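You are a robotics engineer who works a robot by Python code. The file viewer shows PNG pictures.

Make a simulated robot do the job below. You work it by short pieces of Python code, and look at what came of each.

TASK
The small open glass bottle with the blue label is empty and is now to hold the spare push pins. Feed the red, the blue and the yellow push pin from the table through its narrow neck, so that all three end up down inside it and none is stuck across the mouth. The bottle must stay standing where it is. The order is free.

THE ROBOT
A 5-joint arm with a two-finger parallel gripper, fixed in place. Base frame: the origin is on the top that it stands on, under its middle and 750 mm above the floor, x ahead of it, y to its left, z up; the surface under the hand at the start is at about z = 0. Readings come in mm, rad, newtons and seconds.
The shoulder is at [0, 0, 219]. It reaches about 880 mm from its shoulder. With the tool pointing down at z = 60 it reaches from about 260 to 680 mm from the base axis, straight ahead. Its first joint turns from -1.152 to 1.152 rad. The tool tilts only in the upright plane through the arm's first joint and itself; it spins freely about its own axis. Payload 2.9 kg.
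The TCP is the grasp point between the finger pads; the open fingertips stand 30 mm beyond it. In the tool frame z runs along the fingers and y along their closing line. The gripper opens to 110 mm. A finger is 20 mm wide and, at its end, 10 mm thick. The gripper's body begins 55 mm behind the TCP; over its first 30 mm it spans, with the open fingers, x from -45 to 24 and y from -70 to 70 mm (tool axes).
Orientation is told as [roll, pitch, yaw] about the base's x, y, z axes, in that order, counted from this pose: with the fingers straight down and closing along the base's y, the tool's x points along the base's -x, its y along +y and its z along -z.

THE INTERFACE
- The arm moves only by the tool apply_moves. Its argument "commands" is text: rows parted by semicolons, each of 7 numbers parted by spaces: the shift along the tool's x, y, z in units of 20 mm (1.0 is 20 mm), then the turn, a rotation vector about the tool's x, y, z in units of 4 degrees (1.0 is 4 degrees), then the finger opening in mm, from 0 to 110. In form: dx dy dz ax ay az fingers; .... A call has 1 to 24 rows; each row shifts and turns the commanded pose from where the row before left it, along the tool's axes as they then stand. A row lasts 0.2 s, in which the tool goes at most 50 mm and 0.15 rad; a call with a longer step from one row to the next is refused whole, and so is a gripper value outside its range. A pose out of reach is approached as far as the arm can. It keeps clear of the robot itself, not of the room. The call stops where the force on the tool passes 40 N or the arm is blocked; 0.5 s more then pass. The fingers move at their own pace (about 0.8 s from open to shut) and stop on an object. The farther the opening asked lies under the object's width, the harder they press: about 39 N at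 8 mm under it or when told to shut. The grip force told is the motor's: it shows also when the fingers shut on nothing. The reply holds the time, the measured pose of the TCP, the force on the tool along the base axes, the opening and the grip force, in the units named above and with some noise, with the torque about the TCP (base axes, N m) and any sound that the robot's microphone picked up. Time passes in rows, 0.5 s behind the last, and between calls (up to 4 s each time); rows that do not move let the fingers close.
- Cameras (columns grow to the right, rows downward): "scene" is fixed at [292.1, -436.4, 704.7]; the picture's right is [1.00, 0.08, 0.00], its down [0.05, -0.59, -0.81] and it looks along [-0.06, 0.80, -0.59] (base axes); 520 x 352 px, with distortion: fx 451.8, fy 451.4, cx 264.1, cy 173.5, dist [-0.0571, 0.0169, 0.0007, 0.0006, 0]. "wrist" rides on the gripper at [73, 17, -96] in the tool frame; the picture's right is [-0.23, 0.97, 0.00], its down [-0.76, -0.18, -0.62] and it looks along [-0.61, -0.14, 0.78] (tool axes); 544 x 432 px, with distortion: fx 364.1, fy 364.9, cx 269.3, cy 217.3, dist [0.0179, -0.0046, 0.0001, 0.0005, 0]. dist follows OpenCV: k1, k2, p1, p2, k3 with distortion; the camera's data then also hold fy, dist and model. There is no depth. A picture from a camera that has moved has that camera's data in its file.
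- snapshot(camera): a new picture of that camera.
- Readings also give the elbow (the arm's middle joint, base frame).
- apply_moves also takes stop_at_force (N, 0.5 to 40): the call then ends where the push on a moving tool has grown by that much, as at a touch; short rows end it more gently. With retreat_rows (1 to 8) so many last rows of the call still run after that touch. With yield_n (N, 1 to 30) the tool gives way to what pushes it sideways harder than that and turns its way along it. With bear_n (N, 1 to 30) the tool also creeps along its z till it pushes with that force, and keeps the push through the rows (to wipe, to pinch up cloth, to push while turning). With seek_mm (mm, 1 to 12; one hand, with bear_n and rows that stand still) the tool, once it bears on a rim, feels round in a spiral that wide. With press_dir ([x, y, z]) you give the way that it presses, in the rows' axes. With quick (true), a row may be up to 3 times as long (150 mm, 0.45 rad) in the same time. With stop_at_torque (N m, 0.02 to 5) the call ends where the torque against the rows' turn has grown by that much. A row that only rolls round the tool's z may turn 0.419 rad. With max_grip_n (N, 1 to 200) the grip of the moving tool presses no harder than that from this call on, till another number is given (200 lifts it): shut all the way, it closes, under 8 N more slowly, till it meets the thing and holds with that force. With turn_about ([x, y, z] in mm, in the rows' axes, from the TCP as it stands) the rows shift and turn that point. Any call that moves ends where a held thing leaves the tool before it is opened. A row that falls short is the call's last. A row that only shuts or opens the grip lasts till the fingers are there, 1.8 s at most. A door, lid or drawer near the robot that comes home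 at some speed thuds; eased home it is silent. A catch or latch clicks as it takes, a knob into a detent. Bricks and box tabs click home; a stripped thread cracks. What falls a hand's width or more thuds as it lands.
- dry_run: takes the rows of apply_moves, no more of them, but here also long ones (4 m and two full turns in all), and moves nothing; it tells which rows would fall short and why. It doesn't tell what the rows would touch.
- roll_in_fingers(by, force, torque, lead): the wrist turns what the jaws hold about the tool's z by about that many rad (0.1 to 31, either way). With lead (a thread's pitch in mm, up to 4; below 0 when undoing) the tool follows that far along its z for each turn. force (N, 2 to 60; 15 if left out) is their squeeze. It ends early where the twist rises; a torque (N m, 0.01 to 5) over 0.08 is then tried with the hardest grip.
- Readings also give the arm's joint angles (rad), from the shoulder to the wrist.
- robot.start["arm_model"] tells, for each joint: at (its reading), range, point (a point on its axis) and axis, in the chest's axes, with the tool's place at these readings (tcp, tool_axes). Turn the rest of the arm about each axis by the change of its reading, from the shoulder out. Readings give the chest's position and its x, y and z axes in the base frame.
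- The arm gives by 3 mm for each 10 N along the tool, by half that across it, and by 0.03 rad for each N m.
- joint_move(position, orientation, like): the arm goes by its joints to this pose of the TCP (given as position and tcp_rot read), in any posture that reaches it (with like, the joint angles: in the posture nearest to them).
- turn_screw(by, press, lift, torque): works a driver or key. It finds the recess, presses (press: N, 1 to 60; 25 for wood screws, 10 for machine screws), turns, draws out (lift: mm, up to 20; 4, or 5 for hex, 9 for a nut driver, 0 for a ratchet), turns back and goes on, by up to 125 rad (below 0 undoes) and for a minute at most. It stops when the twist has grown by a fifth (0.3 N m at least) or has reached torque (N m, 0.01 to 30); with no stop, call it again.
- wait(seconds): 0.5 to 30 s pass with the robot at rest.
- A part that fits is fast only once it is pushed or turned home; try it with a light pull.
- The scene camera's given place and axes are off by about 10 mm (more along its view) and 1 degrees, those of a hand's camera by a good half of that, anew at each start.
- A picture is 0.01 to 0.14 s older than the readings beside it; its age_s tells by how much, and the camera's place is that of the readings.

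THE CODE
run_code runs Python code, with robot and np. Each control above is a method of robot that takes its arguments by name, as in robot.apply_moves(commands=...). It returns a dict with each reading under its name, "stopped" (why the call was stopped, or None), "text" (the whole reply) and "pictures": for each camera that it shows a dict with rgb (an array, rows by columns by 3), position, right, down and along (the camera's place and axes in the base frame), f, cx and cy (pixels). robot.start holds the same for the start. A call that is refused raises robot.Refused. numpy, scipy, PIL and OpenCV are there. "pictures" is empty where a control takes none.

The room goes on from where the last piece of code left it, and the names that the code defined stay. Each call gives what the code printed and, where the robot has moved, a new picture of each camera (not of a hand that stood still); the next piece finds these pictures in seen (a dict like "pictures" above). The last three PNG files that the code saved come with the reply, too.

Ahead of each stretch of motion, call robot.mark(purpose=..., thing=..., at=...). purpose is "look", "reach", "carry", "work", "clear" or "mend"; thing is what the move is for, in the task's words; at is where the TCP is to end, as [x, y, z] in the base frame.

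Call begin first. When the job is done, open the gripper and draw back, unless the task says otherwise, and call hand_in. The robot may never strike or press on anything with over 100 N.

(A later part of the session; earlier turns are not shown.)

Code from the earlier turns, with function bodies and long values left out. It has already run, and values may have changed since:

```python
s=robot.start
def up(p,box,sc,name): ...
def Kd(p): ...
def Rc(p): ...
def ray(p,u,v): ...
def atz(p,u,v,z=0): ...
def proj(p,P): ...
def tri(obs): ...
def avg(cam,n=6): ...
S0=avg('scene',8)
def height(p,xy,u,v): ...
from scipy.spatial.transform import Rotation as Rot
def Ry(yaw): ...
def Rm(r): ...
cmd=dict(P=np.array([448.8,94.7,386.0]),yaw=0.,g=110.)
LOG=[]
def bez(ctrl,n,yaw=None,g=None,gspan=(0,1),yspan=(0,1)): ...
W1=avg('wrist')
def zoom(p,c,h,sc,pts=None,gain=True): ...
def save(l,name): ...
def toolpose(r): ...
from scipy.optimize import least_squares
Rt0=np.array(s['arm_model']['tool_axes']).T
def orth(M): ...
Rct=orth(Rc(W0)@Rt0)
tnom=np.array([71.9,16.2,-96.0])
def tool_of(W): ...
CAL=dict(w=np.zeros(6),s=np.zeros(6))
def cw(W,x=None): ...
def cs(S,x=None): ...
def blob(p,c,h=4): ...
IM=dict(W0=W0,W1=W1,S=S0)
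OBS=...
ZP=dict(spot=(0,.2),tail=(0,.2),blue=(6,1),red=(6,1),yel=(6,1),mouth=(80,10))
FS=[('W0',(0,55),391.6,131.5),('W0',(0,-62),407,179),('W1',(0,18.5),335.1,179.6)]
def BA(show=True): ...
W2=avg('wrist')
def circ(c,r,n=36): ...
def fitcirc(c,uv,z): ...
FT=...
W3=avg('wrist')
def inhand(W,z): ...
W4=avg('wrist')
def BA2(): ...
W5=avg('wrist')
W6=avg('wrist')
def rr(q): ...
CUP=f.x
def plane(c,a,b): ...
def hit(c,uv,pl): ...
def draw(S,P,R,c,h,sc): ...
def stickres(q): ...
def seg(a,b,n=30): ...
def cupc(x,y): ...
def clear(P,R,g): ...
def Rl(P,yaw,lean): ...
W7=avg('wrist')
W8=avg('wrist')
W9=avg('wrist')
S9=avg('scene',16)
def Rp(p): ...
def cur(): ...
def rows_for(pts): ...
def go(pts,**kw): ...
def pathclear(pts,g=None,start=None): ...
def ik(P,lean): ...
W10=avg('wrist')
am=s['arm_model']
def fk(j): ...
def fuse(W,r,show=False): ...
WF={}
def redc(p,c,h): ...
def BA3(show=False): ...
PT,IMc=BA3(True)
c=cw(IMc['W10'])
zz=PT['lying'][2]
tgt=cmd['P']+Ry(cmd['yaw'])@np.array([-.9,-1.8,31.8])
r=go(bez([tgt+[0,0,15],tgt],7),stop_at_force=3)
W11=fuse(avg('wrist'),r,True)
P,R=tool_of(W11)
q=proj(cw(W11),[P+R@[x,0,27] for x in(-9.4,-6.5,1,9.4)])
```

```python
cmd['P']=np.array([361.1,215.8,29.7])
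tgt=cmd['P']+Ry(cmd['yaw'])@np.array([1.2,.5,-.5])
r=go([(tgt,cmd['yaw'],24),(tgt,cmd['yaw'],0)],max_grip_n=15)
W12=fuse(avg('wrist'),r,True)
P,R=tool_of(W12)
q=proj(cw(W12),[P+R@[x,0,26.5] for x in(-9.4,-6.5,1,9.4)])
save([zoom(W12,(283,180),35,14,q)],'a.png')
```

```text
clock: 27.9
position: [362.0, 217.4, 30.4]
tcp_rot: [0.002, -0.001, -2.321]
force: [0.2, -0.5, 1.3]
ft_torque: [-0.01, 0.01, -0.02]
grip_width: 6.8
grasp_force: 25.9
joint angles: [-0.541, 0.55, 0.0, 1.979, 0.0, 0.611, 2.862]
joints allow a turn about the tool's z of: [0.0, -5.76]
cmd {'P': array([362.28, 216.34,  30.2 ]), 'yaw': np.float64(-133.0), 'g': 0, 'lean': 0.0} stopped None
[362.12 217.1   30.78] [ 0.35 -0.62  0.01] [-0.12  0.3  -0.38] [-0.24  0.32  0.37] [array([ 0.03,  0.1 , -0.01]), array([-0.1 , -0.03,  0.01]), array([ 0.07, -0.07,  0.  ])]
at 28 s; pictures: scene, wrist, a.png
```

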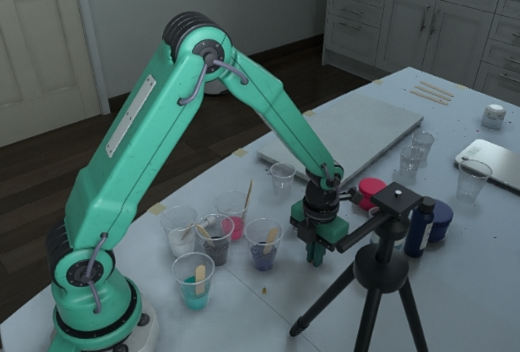

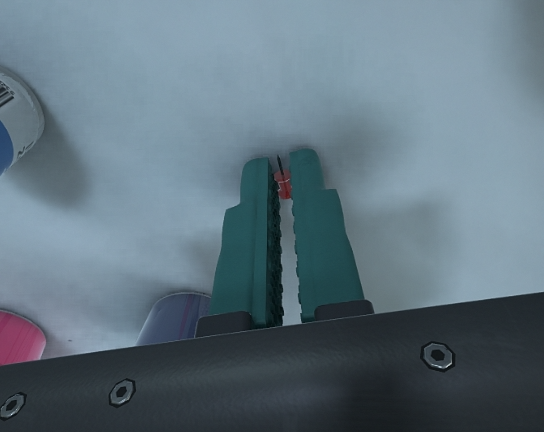

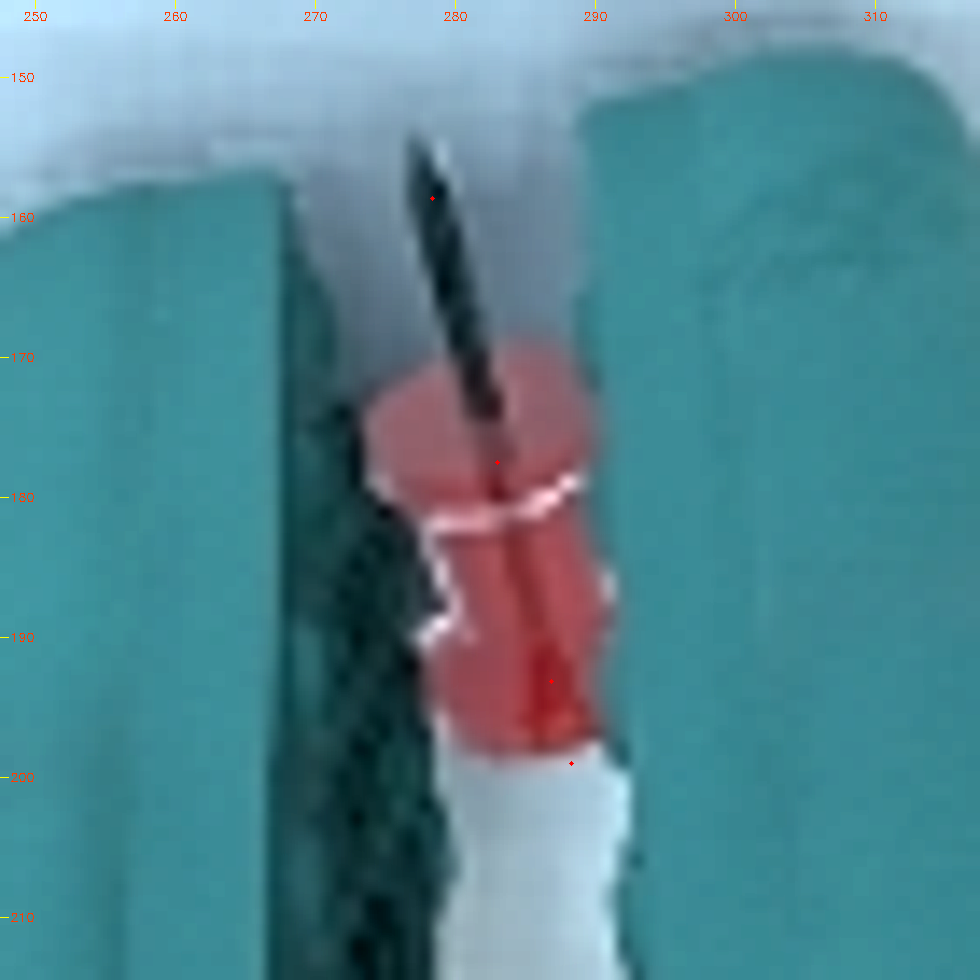

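```python
M=np.array([329.3,315.8,75.8]);AZ=np.degrees(np.arctan2(M[1],M[0]));er=np.array([np.cos(np.radians(AZ)),np.sin(np.radians(AZ)),0]);et=np.array([-er[1],er[0],0])
HEAD=np.array([-6.6,0,26.8])
def relpose(t,h):
    R=Rl(M,AZ,t);return M+er*2.3+[0,0,h]-R@HEAD
def trap(n,a=3):
    v=np.minimum(np.minimum(np.arange(1,n+1),np.arange(n,0,-1))/a,1);return np.cumsum(v)/v.sum()
end=relpose(-25,45);print(end,relpose(-56,6.1))
base=bez([cmd['P']+[0,0,130],[350,280,160],end],24)
sy=np.r_[0,trap(23,2.2)];sl=np.clip((np.arange(1,25)-8)/16,0,1);sl=.5-.5*np.cos(np.pi*sl)
pts=[(b[0],-133+(AZ+133)*a,0,-25*l) for b,a,l in zip(base,sy,sl)]
A=np.array([[float(x) for x in row.split()] for row in rows_for(pts).split(';')]);print(np.radians(4*np.linalg.norm(A[:,3:6],axis=1)).round(3).tolist(),20*np.linalg.norm(A[:,:3],axis=1))
c=pathclear(pts,8);print(c);d=robot.dry_run(commands=rows_for(pts))['text'];print(d)
assert min(c.values())>14 and d.startswith('every') and np.radians(4*np.linalg.norm(A[:,3:6],axis=1)).max()<.15
robot.mark(purpose='carry',thing='red push pin',at=[round(float(k),1) for k in end])
r=go(pts)
W13=fuse(avg('wrist'),r,True)
q=proj(cw(W13),circ(M,7.5,18))
save([zoom(W13,q.mean(0),35,12,q),zoom(W13,(283,180),35,12)],'a.png')
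```

```text
[334.82 321.09 147.88] [344.33 330.22 102.36]
[0.0, 0.065, 0.129, 0.142, 0.142, 0.142, 0.142, 0.142, 0.142, 0.143, 0.143, 0.145, 0.146, 0.147, 0.148, 0.148, 0.148, 0.147, 0.146, 0.145, 0.144, 0.143, 0.129, 0.065] [ 0.84  2.5   4.12  5.67  7.12  8.45  9.63 10.65 11.49 12.13 12.56 12.77
 12.77 12.55 12.11 11.48 10.65  9.63  8.45  7.12  5.67  4.12  2.5   0.84]
{'stick': 18.4, 'cup': 5.6, 'teal': 148.2, 'gray': 93.5, 'pink': 79.9, 'bottle': 28.7, 'tripod': 137.5, 'jar': 26.6}
every row is in reach
Traceback (most recent call last):
  File "code30", line 14, in <module>
    assert min(c.values())>14 and d.startswith('every') and np.radians(4*np.linalg.norm(A[:,3:6],axis=1)).max()<.15
           ^^^^^^^^^^^^^^^^^^^^^^^^^^^^^^^^^^^^^^^^^^^^^^^^^^^^^^^^^^^^^^^^^^^^^^^^^^^^^^^^^^^^^^^^^^^^^^^^^^^^^^^^
AssertionError
at 28 s; pictures: scene, wrist
```

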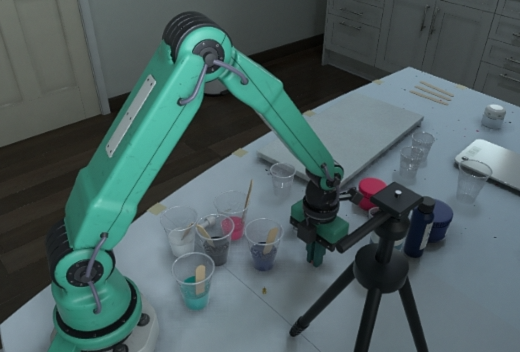

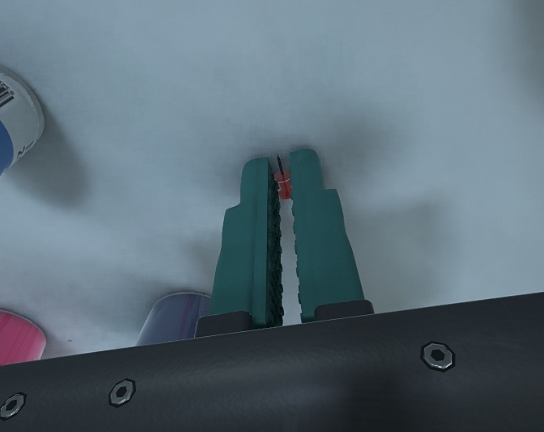

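```python
def bezs(ctrl,ss):
    from math import comb
    C=np.array([cmd['P']]+[np.array(c,float) for c in ctrl]);m=len(C)-1
    t=np.linspace(0,1,400);B=sum(comb(m,i)*(t**i*(1-t)**(m-i))[:,None]*C[i] for i in range(m+1))
    L=np.r_[0,np.cumsum(np.linalg.norm(np.diff(B,axis=0),axis=1))];L/=L[-1]
    return [np.array([np.interp(x,L,B[:,i]) for i in range(3)]) for x in ss]
v=np.interp(np.arange(24),[0,2,7,23],[5,15,14,2]);ss=np.cumsum(v)/v.sum()
base=bezs([cmd['P']+[4,0,130],[350,280,160],end],ss)
pts=[(b,-133+(AZ+133)*a,0,-25*l) for b,a,l in zip(base,sy,sl)]
A=np.array([[float(x) for x in row.split()] for row in rows_for(pts).split(';')])
c=pathclear(pts,8);print(c);d=robot.dry_run(commands=rows_for(pts))['text'];print(d)
assert min(c.values())>14 and d.startswith('every') and np.radians(4*np.linalg.norm(A[:,3:6],axis=1)).max()<.15
robot.mark(purpose='carry',thing='red push pin',at=[round(float(k),1) for k in end])
r=go(pts)
W13=fuse(avg('wrist'),r,True)
q=proj(cw(W13),circ(M,7.5,18))
save([zoom(W13,q.mean(0),35,12,q),zoom(W13,(283,180),35,12)],'a.png')
```

```text
{'stick': 40.0, 'cup': 16.3, 'teal': 161.0, 'gray': 99.0, 'pink': 80.1, 'bottle': 29.2, 'tripod': 137.7, 'jar': 27.0}
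every row is in reach
clock: 33.2
position: [334.8, 320.6, 148.6]
tcp_rot: [-0.002, 0.439, 0.76]
force: [0.1, -0.4, -0.4]
ft_torque: [-0.01, 0.0, -0.01]
grip_width: 6.6
grasp_force: 25.9
joint angles: [-0.764, 0.679, 0.0, 1.384, 0.0, 1.517, 0.003]
joints allow a turn about the tool's z of: [2.967, -2.967]
cmd {'P': array([334.82, 321.09, 147.88]), 'yaw': np.float64(43.80114689369509), 'g': 0, 'lean': np.float64(-25.0)} stopped None
[334.85 320.94 147.94] [-0.34  0.09 -0.97] [-0.05 -0.34  0.66] [0.39 0.25 0.3 ] [array([-0.07, -0.  ,  0.06]), array([ 0.01,  0.  , -0.04]), array([ 0.06, -0.  , -0.02])]
at 33 s; pictures: scene, wrist, a.png
```

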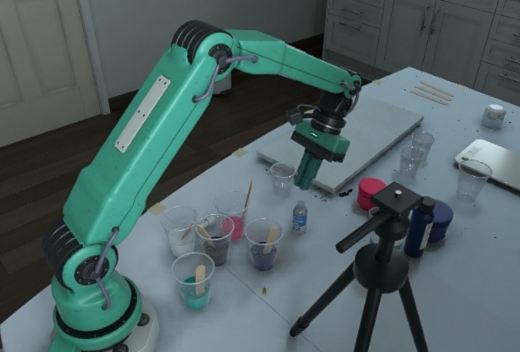

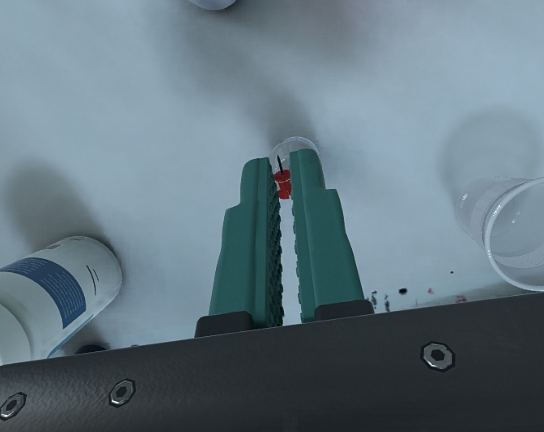

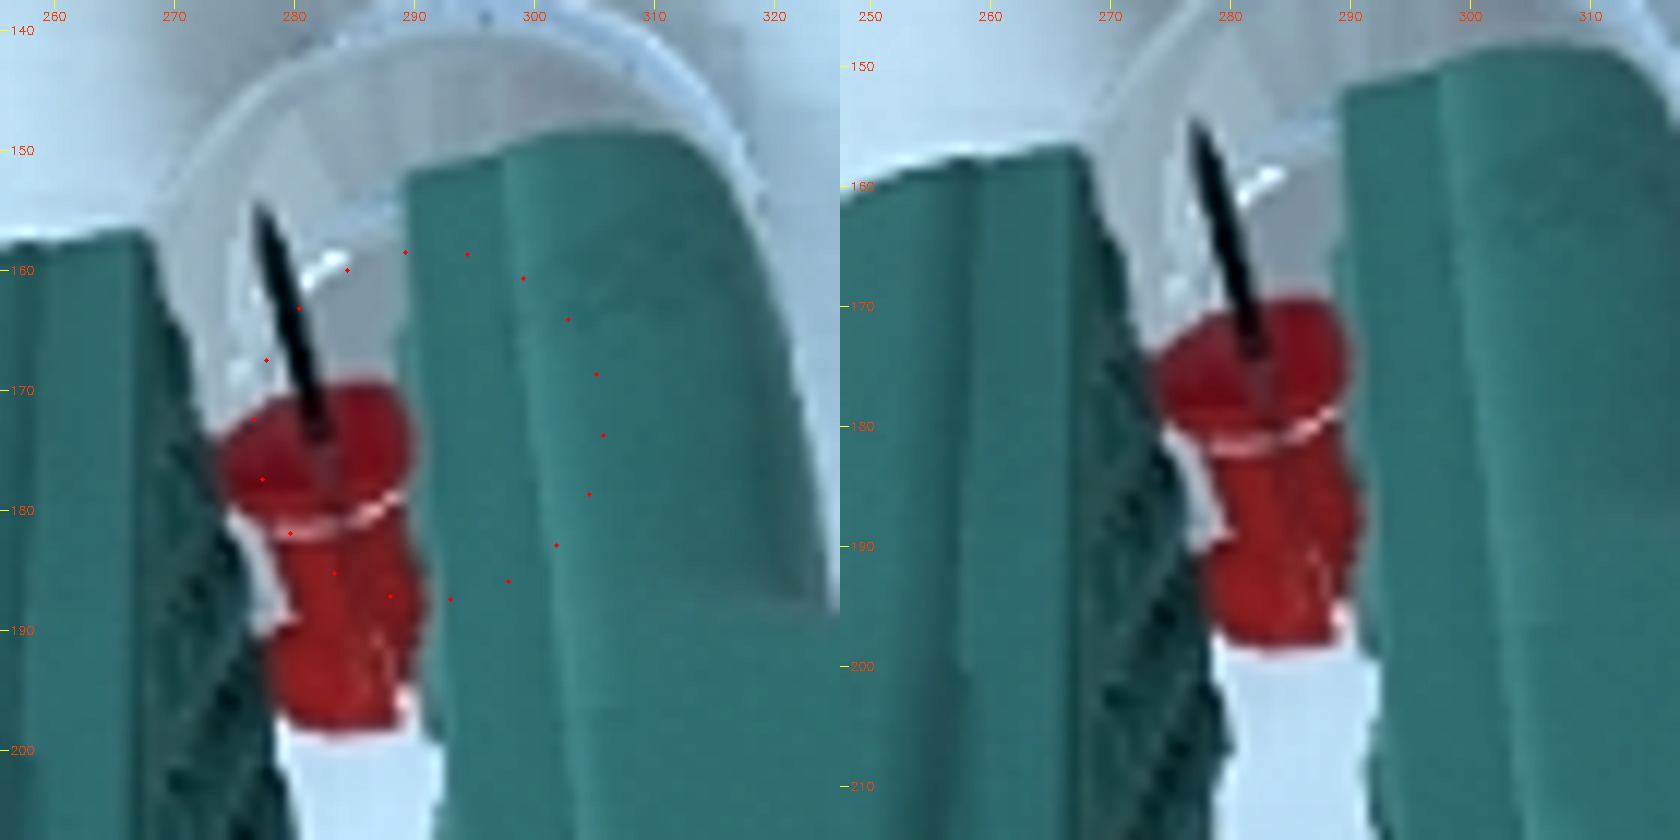

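```python
n=8;e=.5-.5*np.cos(np.pi*np.arange(1,n+1)/n)
pts=[(relpose(-25-30.5*k,45-31*k),AZ,0,-25-30.5*k) for k in e]
c=pathclear(pts,8);print(c);d=robot.dry_run(commands=rows_for(pts))['text'];print(d)
assert c['bottle']>7 and d.startswith('every')
robot.mark(purpose='carry',thing='red push pin',at=[round(float(k),1) for k in pts[-1][0]])
r=go(pts)
W14=fuse(avg('wrist',10),r,True);S14=avg('scene',10)
q=proj(cw(W14),circ(M,7.5,18))
save([zoom(W14,(285,195),45,10,q),zoom(S14,(305,200),18,25)],'a.png')
```

```text
{'stick': 127.7, 'cup': 82.5, 'teal': 238.0, 'gray': 148.9, 'pink': 85.8, 'bottle': 9.8, 'tripod': 269.4, 'jar': 78.2}
every row is in reach
clock: 35.2
position: [344.2, 329.1, 110.9]
tcp_rot: [-0.002, 0.97, 0.764]
force: [0.3, 0.1, 1.1]
ft_torque: [0.01, 0.02, 0.01]
grip_width: 6.6
grasp_force: 25.9
joint angles: [-0.764, 1.129, 0.0, 0.864, 0.0, 2.115, 0.002]
joints allow a turn about the tool's z of: [2.967, -2.967]
cmd {'P': array([344.2 , 330.09, 110.42]), 'yaw': np.float64(43.8011468936951), 'g': 0, 'lean': np.float64(-55.5)} stopped None
[343.27 329.72 111.08] [-1.73  0.68  0.25] [ 0.93 -0.62 -0.18] [ 0.8  -0.06 -0.07] [array([ 0.08,  0.06, -0.01]), array([-0.1 ,  0.06,  0.09]), array([ 0.02, -0.12, -0.07])]
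at 35 s; pictures: scene, wrist, a.png
```

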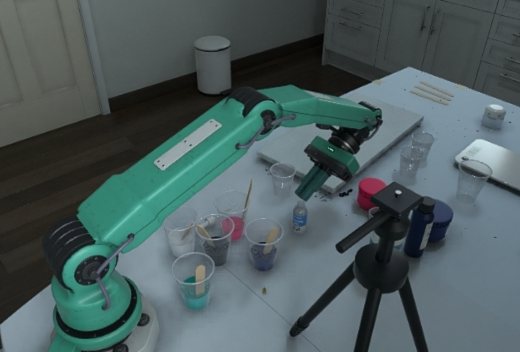

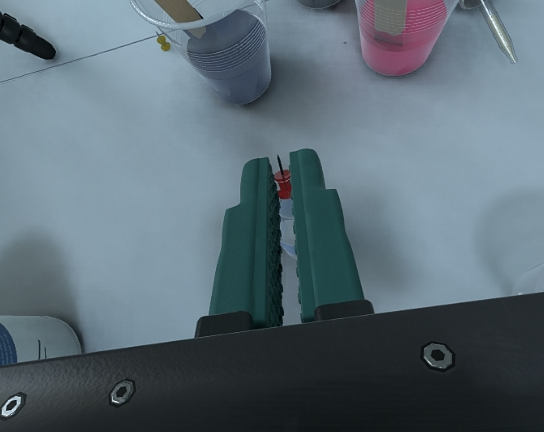

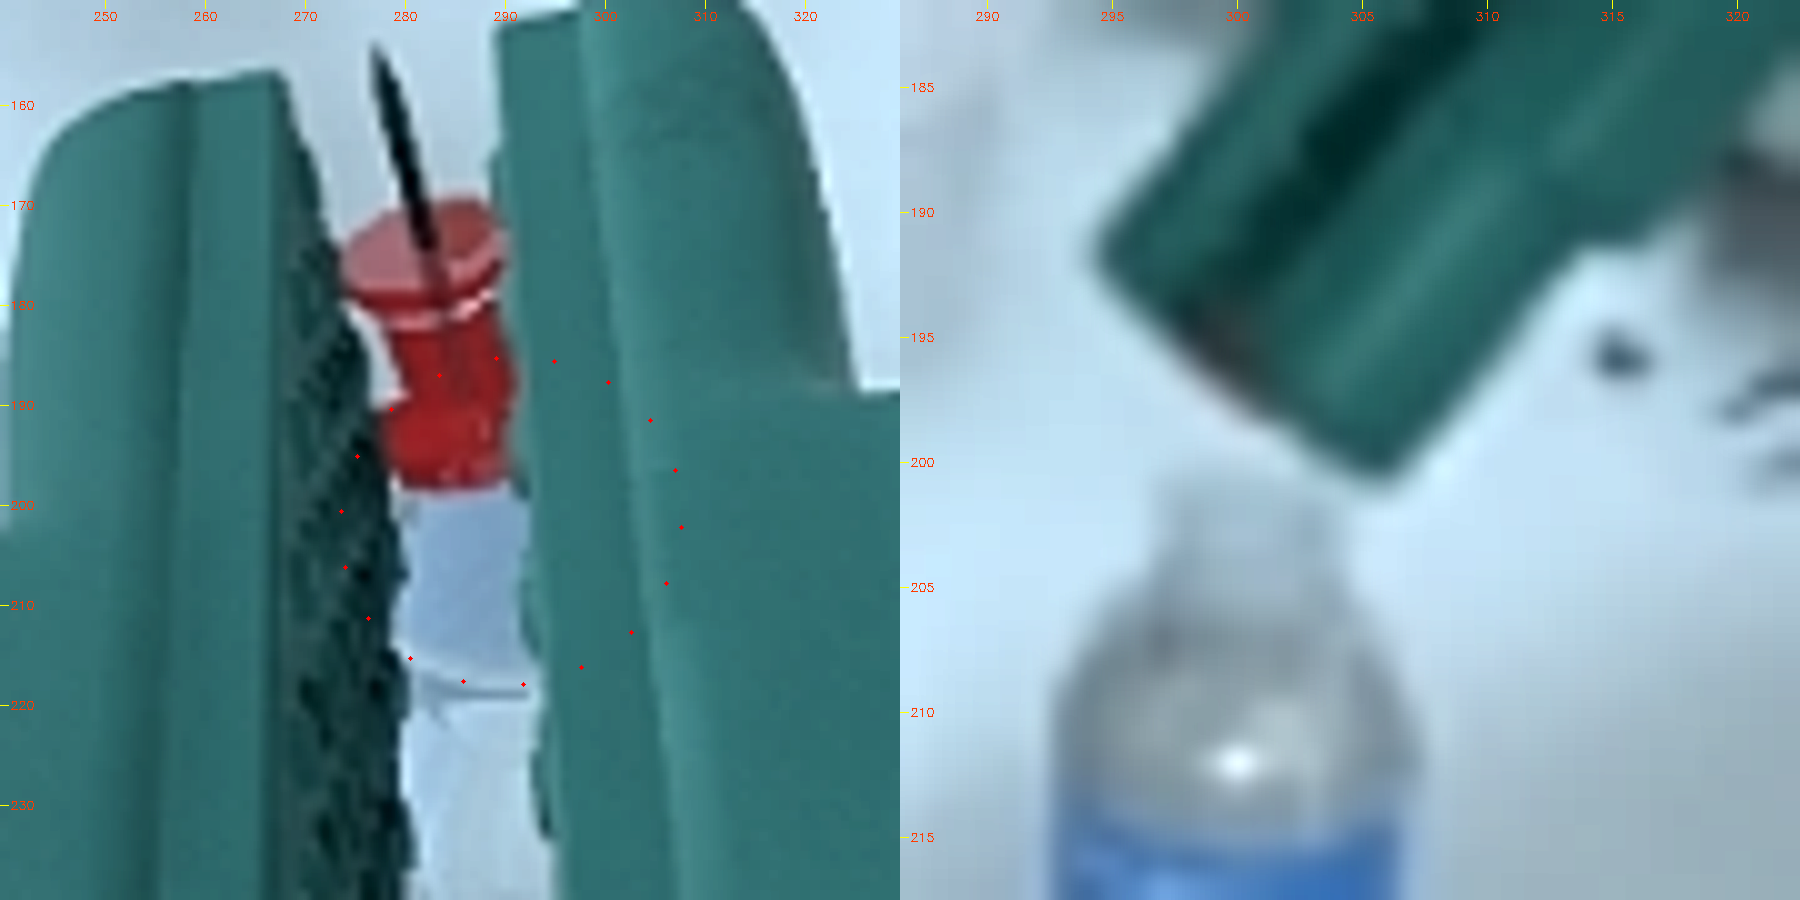

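```python
print(proj(cw(W14),PT['yel']),redc(W14,(164,43),12),proj(cw(W14),M),proj(cw(W13),M))
Pt,Rt=tool_of(W14)
cor=[Pt+Rt@[x,y,z] for x in(-10,10) for y,z in((-12,29),(-3.6,30),(3.6,30),(12,29))]
save([zoom(W14,(164,43),15,20,proj(cw(W14),[PT['yel']+[0,0,k] for k in(-3.8,3.8)])),zoom(W14,(288,225),30,10,np.r_[proj(cw(W14),circ(M,7.5)),proj(cw(W14),circ(M,8.8))]),zoom(S14,(302,198),15,20,proj(cs(S14),np.r_[cor,circ(M,8.8,12)]))],'a.png')
save([zoom(W14,(286,214),14,36)],'b.png')
```

```text
[162.21  43.13] (np.float64(163.299665903607), np.float64(42.55122811359277)) [290.47 201.44] [291.19 173.12]
at 35 s; pictures: a.png, b.png
```

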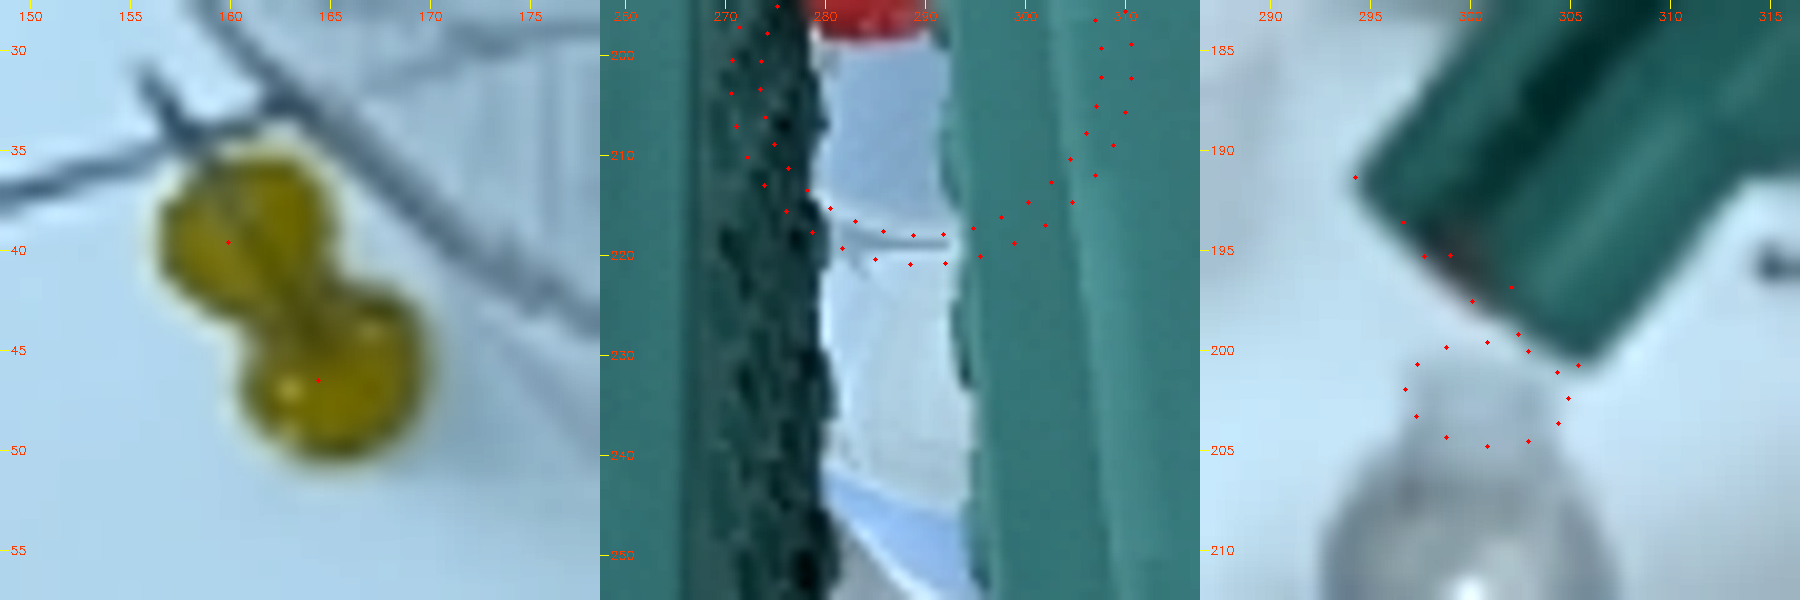

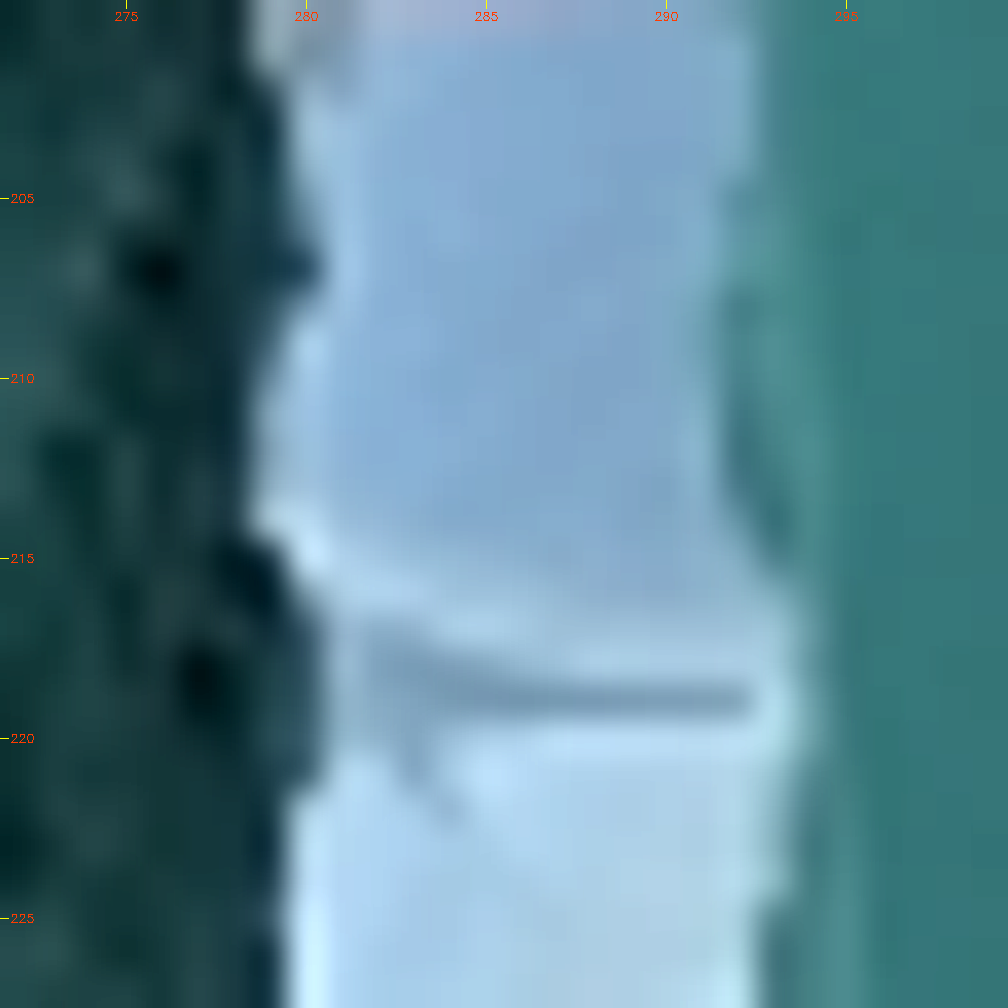

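```python
tgt=cmd['P']+er*.3+[0,0,-8.3];p0=cmd['P'].copy()
pts=[(p0+(tgt-p0)*k,AZ,0,-55.5) for k in(.25,.6,.85,1)]
robot.mark(purpose='carry',thing='red push pin',at=[round(float(k),1) for k in tgt])
r=go(pts,stop_at_force=3)
W15=fuse(avg('wrist',10),r,True);S15=avg('scene',10)
Pt,Rt=tool_of(W15);h=Pt+Rt@HEAD-M;print('head rel',h@er,h@et,h[2]);print(proj(cw(W15),PT['yel']),redc(W15,proj(cw(W15),PT['yel']),10))
cor=[Pt+Rt@[x,y,z] for x in(-10,10) for y,z in((-12,29),(-3.6,30),(3.6,30),(12,29))]
save([zoom(W15,(286,192),30,15,np.r_[proj(cw(W15),circ(M,7.5)),proj(cw(W15),circ(M,8.8))]),zoom(S15,(302,201),15,30,proj(cs(S15),np.r_[cor,circ(M,8.8,12)]))],'a.png')
```

```text
clock: 36.4
position: [344.8, 331.3, 104.1]
tcp_rot: [-0.002, 0.97, 0.764]
force: [0.5, -0.2, -0.7]
ft_torque: [-0.01, 0.0, -0.03]
grip_width: 6.6
grasp_force: 26.2
joint angles: [-0.764, 1.141, 0.0, 0.864, 0.0, 2.103, 0.002]
joints allow a turn about the tool's z of: [2.967, -2.967]
cmd {'P': array([344.42, 330.3 , 102.12]), 'yaw': np.float64(43.8011468936951), 'g': 0, 'lean': -55.5} stopped None
[343.78 330.22 103.36] [-1.34 -0.53 -0.68] [1.02 1.08 0.74] [ 0.32 -0.55 -0.06] [array([-0.02, -0.02,  0.03]), array([-0.05,  0.1 ,  0.07]), array([ 0.07, -0.08, -0.09])]
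head rel 2.095434614397978 0.3565714394150174 6.934862855484255
[157.78  35.21] (np.float64(158.42017143047727), np.float64(35.20935196611413))
at 36 s; pictures: scene, wrist, a.png
```

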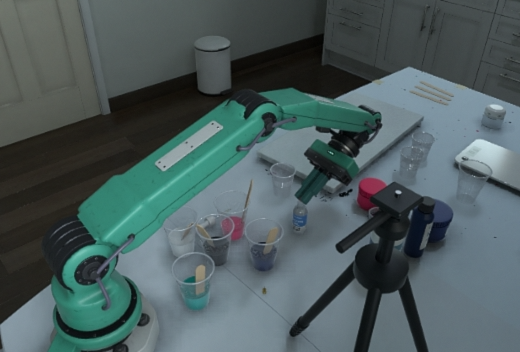

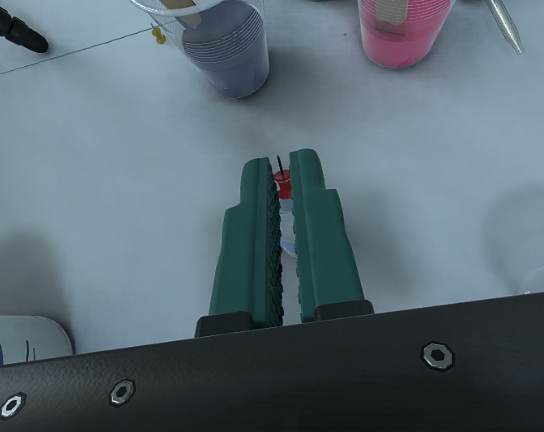

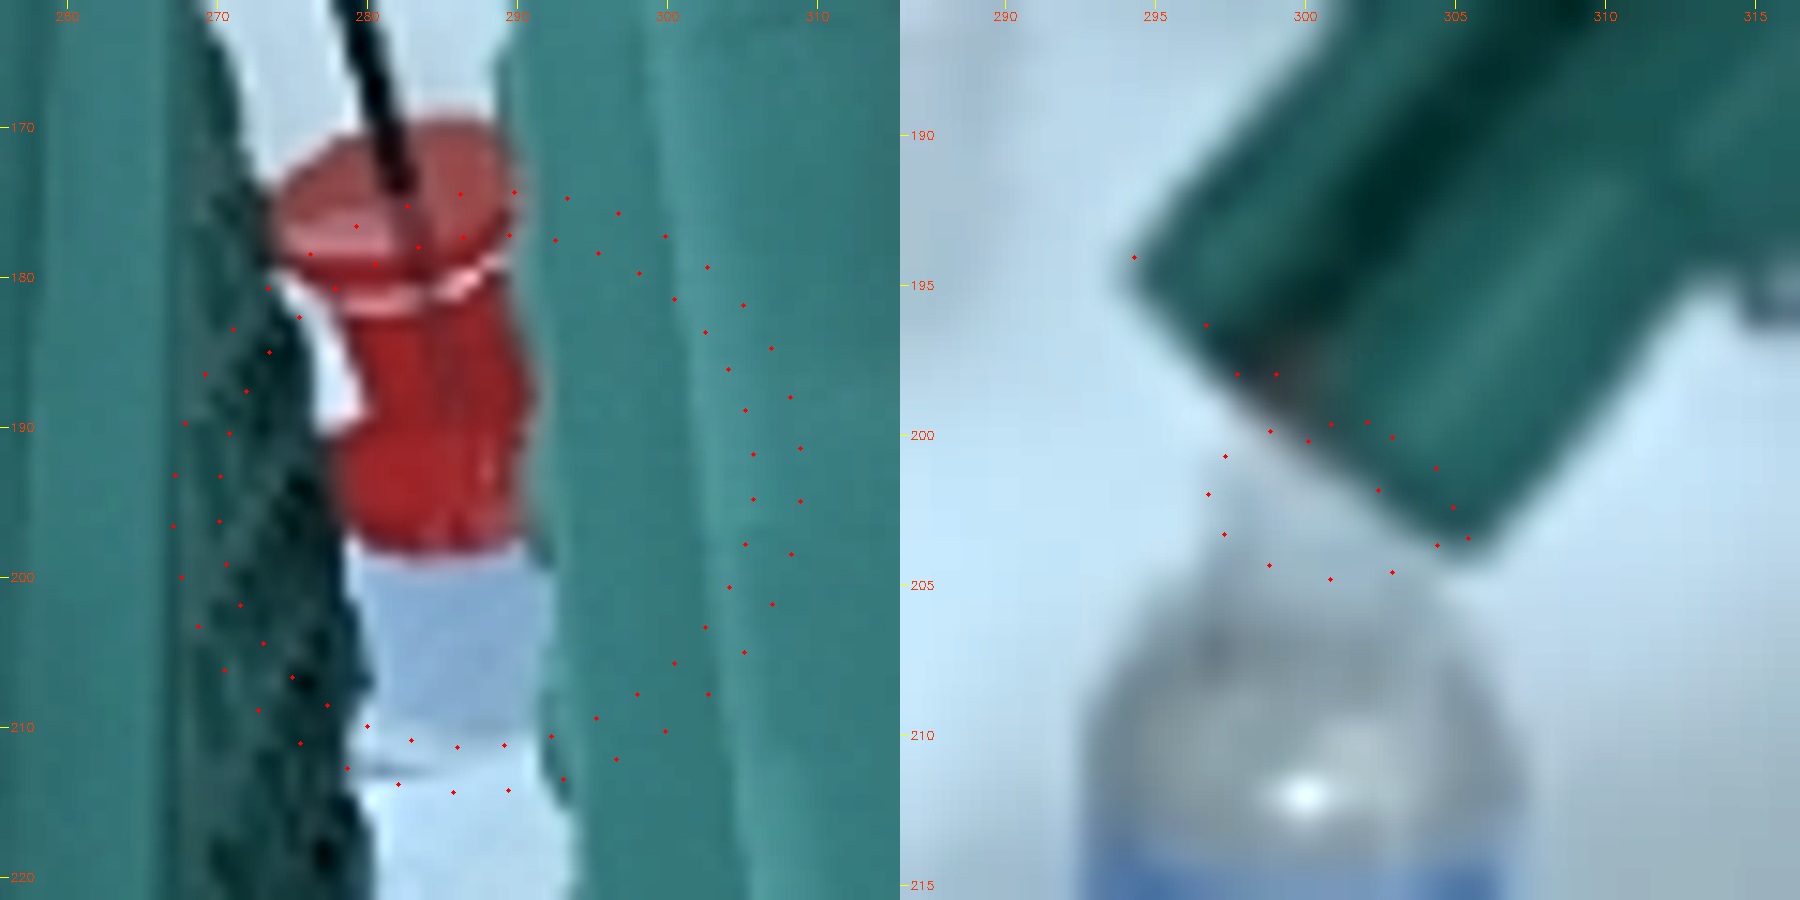

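```python
robot.mark(purpose='clear',thing='red push pin',at=[round(float(k),1) for k in cmd['P']])
r=go([(cmd['P'],cmd['yaw'],22,cmd['lean'])])
W16=fuse(avg('wrist',8),r,True);S16=avg('scene',8)
save([zoom(W16,(290,205),60,8),zoom(S16,(305,235),60,8)],'a.png')
```

```text
clock: 37.2
position: [344.8, 331.4, 104.1]
tcp_rot: [-0.002, 0.97, 0.764]
force: [-0.6, -0.3, 0.1]
mean force: [-0.08, 0.09, -0.34]
ft_torque: [-0.04, 0.01, 0.01]
grip_width: 21.6
grasp_force: 0.0
joint angles: [-0.766, 1.141, 0.0, 0.864, 0.0, 2.103, 0.002]
joints allow a turn about the tool's z of: [2.967, -2.967]
cmd {'P': array([344.42, 330.3 , 102.12]), 'yaw': np.float64(43.8011468936951), 'g': 22, 'lean': -55.5} stopped None
[343.53 330.52 103.33] [-1.17 -0.72 -0.75] [1.27 0.88 0.77] [-0.1  -0.16 -0.02] [array([-0.02, -0.03, -0.01]), array([-0.05,  0.1 ,  0.03]), array([ 0.07, -0.07, -0.02])]
at 37 s; pictures: scene, wrist, a.png
```

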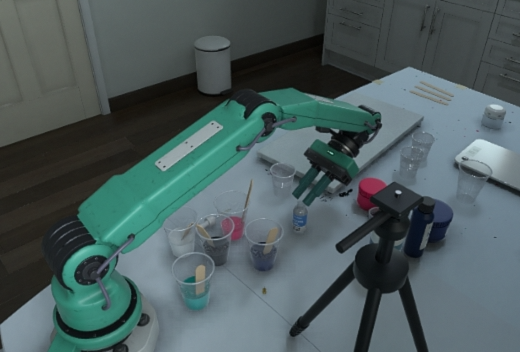

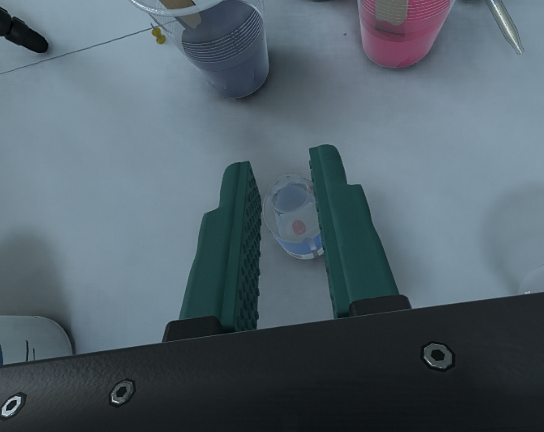

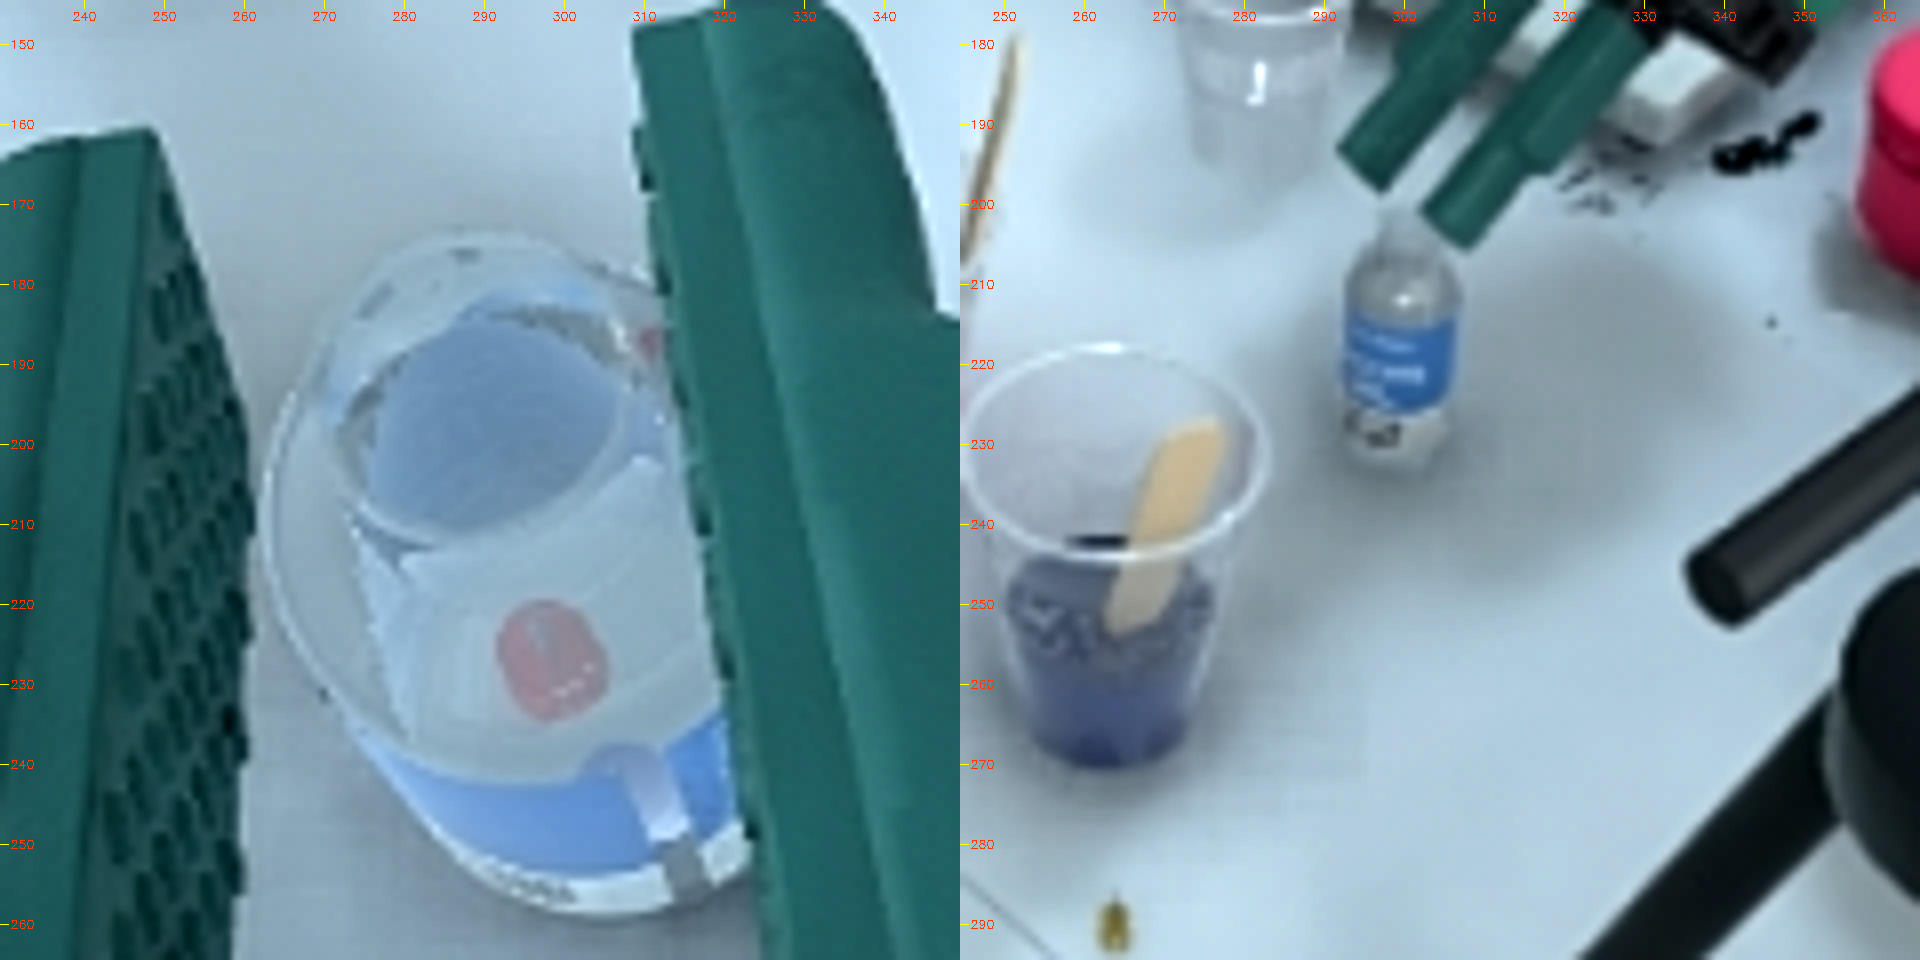

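```python
def wood(p):
    a=p['rgb'].astype(float);return a[...,0]-a[...,2]
def edges(p,rows,urange,sides=(-1,1)):
    w=wood(p);g=p['rgb'].astype(float).mean(2);L=[];Rr=[]
    for v in rows:
        idx=np.where(w[v,urange[0]:urange[1]]>0)[0]+urange[0]
        if len(idx)<4: continue
        for u,lst in((idx[0],L),(idx[-1],Rr)):
            if u<4: continue
            d=np.abs(np.diff(g[v,u-3:u+4]));d=np.clip(d-.4*d.max(),0,None);lst.append((float((d*(np.arange(u-3,u+3)+.5)).sum()/d.sum()),v))
    return L,Rr
WF['W14']=W14;WF['W15']=W15
CS=cs(S0);E=[(CS,-1,[(262.6,251),(265.3,242),(268.3,231.5)]),(CS,1,[(271.5,247),(274.5,239),(277.4,230)])];wts=[.5,.5]
for k,rows,ur,wt in[('W1',[200,215,240,260,280],(0,60),.7),('W4',[290,310,345],(20,110),1),('W9',[225,240,275,300,325],(25,125),.8),('W7',[30,60,90,115],(0,90),3),('W14',[1,6,11,16],(140,215),.7)]:
    L,Rr=edges(WF[k],rows,ur);print(k,np.round(L,1).tolist(),np.round(Rr,1).tolist());c=cw(IMc.get(k,WF[k]))
    sg=-1 if k=='W14' else 1
    E+=[(c,-sg,L),(c,sg,Rr)];wts+=[wt,wt]
def stickgeo(q):
    b=np.array([q[0],q[1],0]);d=np.array([q[2],q[3],1]);d/=np.linalg.norm(d)
    w=np.array([np.cos(q[4]),np.sin(q[4]),0]);w-=d*(w@d);w/=np.linalg.norm(w);return b,d,w
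def stickres(q):
    b,d,w=stickgeo(q);o=[(q[5]-9)/1]
    for (c,sg,l),wt in zip(E,wts):
        A,B=b+sg*q[5]*w+d*50,b+sg*q[5]*w+d*120;n=np.cross(A-c['position'],B-c['position']);n/=np.linalg.norm(n)
        o+=[n@ray(c,u,v)[1]*c['f']/wt for u,v in l]
    o+=list((proj(cw(IMc['W9']),b+d*q[6])-[48.5,355])/1.)+list((proj(CS,b+d*q[6])-[274.5,227.2])/.6)
    return o
f=least_squares(stickres,[255,205,.17,-.25,.4,9,148],loss='soft_l1');SQ=f.x;print(SQ,f.cost,np.sqrt(np.diag(np.linalg.inv(f.jac.T@f.jac))),np.round(f.fun,1))
b,d,w=stickgeo(SQ);print('top',b+d*SQ[6],w)
save([zoom(W14,(200,50),70,6,proj(cw(W14),np.r_[circ([*CUP[:3]],CUP[3]),[b+d*k+w*j*SQ[5] for k in range(40,150,10) for j in(-1,1)]])),zoom(W9,(75,290),70,6,proj(cw(IMc['W9']),[b+d*k+w*j*SQ[5] for k in range(40,150,10) for j in(-1,1)]+[b+d*SQ[6]]))],'a.png')
```

```text
W1 [[14.1, 200.0], [7.5, 215.0]] [[44.1, 200.0], [37.8, 215.0], [27.8, 240.0], [19.9, 260.0], [12.0, 280.0]]
W4 [[63.0, 290.0], [56.5, 310.0], [44.8, 345.0]] [[94.5, 290.0], [88.7, 310.0], [79.4, 345.0]]
W9 [[74.5, 225.0], [69.5, 240.0], [57.6, 275.0], [49.5, 300.0], [40.6, 325.0]] [[107.2, 225.0], [102.5, 240.0], [92.5, 275.0], [85.5, 300.0], [78.5, 325.0]]
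W7 [] [[56.0, 30.0], [39.6, 60.0], [23.9, 90.0], [85.6, 115.0]]
W14 [[154.7, 1.0], [159.5, 6.0], [164.5, 11.0], [169.5, 16.0]] [[187.4, 1.0], [191.6, 6.0], [197.2, 11.0], [201.3, 16.0]]
[256.9  217.84   0.16  -0.41   0.36   8.55 154.83] 27.297081929411917 [0.79 2.95 0.01 0.03 0.1  0.45 1.1 ] [ -0.4  -0.1  -0.9  -2.1  -0.3  -0.5  -1.6  -0.9  -0.8  -0.8  -0.3  -0.1
  -0.1  -0.    0.6   0.7   1.    1.    1.2   0.9  -0.7  -0.7  -0.4  -0.7
  -0.2  -0.6  -0.2  -0.2  -0.4  -0.5  -1.7  -1.5  -1.5 -16.5   0.8   0.6
   0.6   0.6   0.1  -0.2   0.6   0.2   1.3   0.3   1.    0.3]
top [279.37 160.06 141.88] [ 0.94  0.35 -0.01]
at 37 s; pictures: a.png
```

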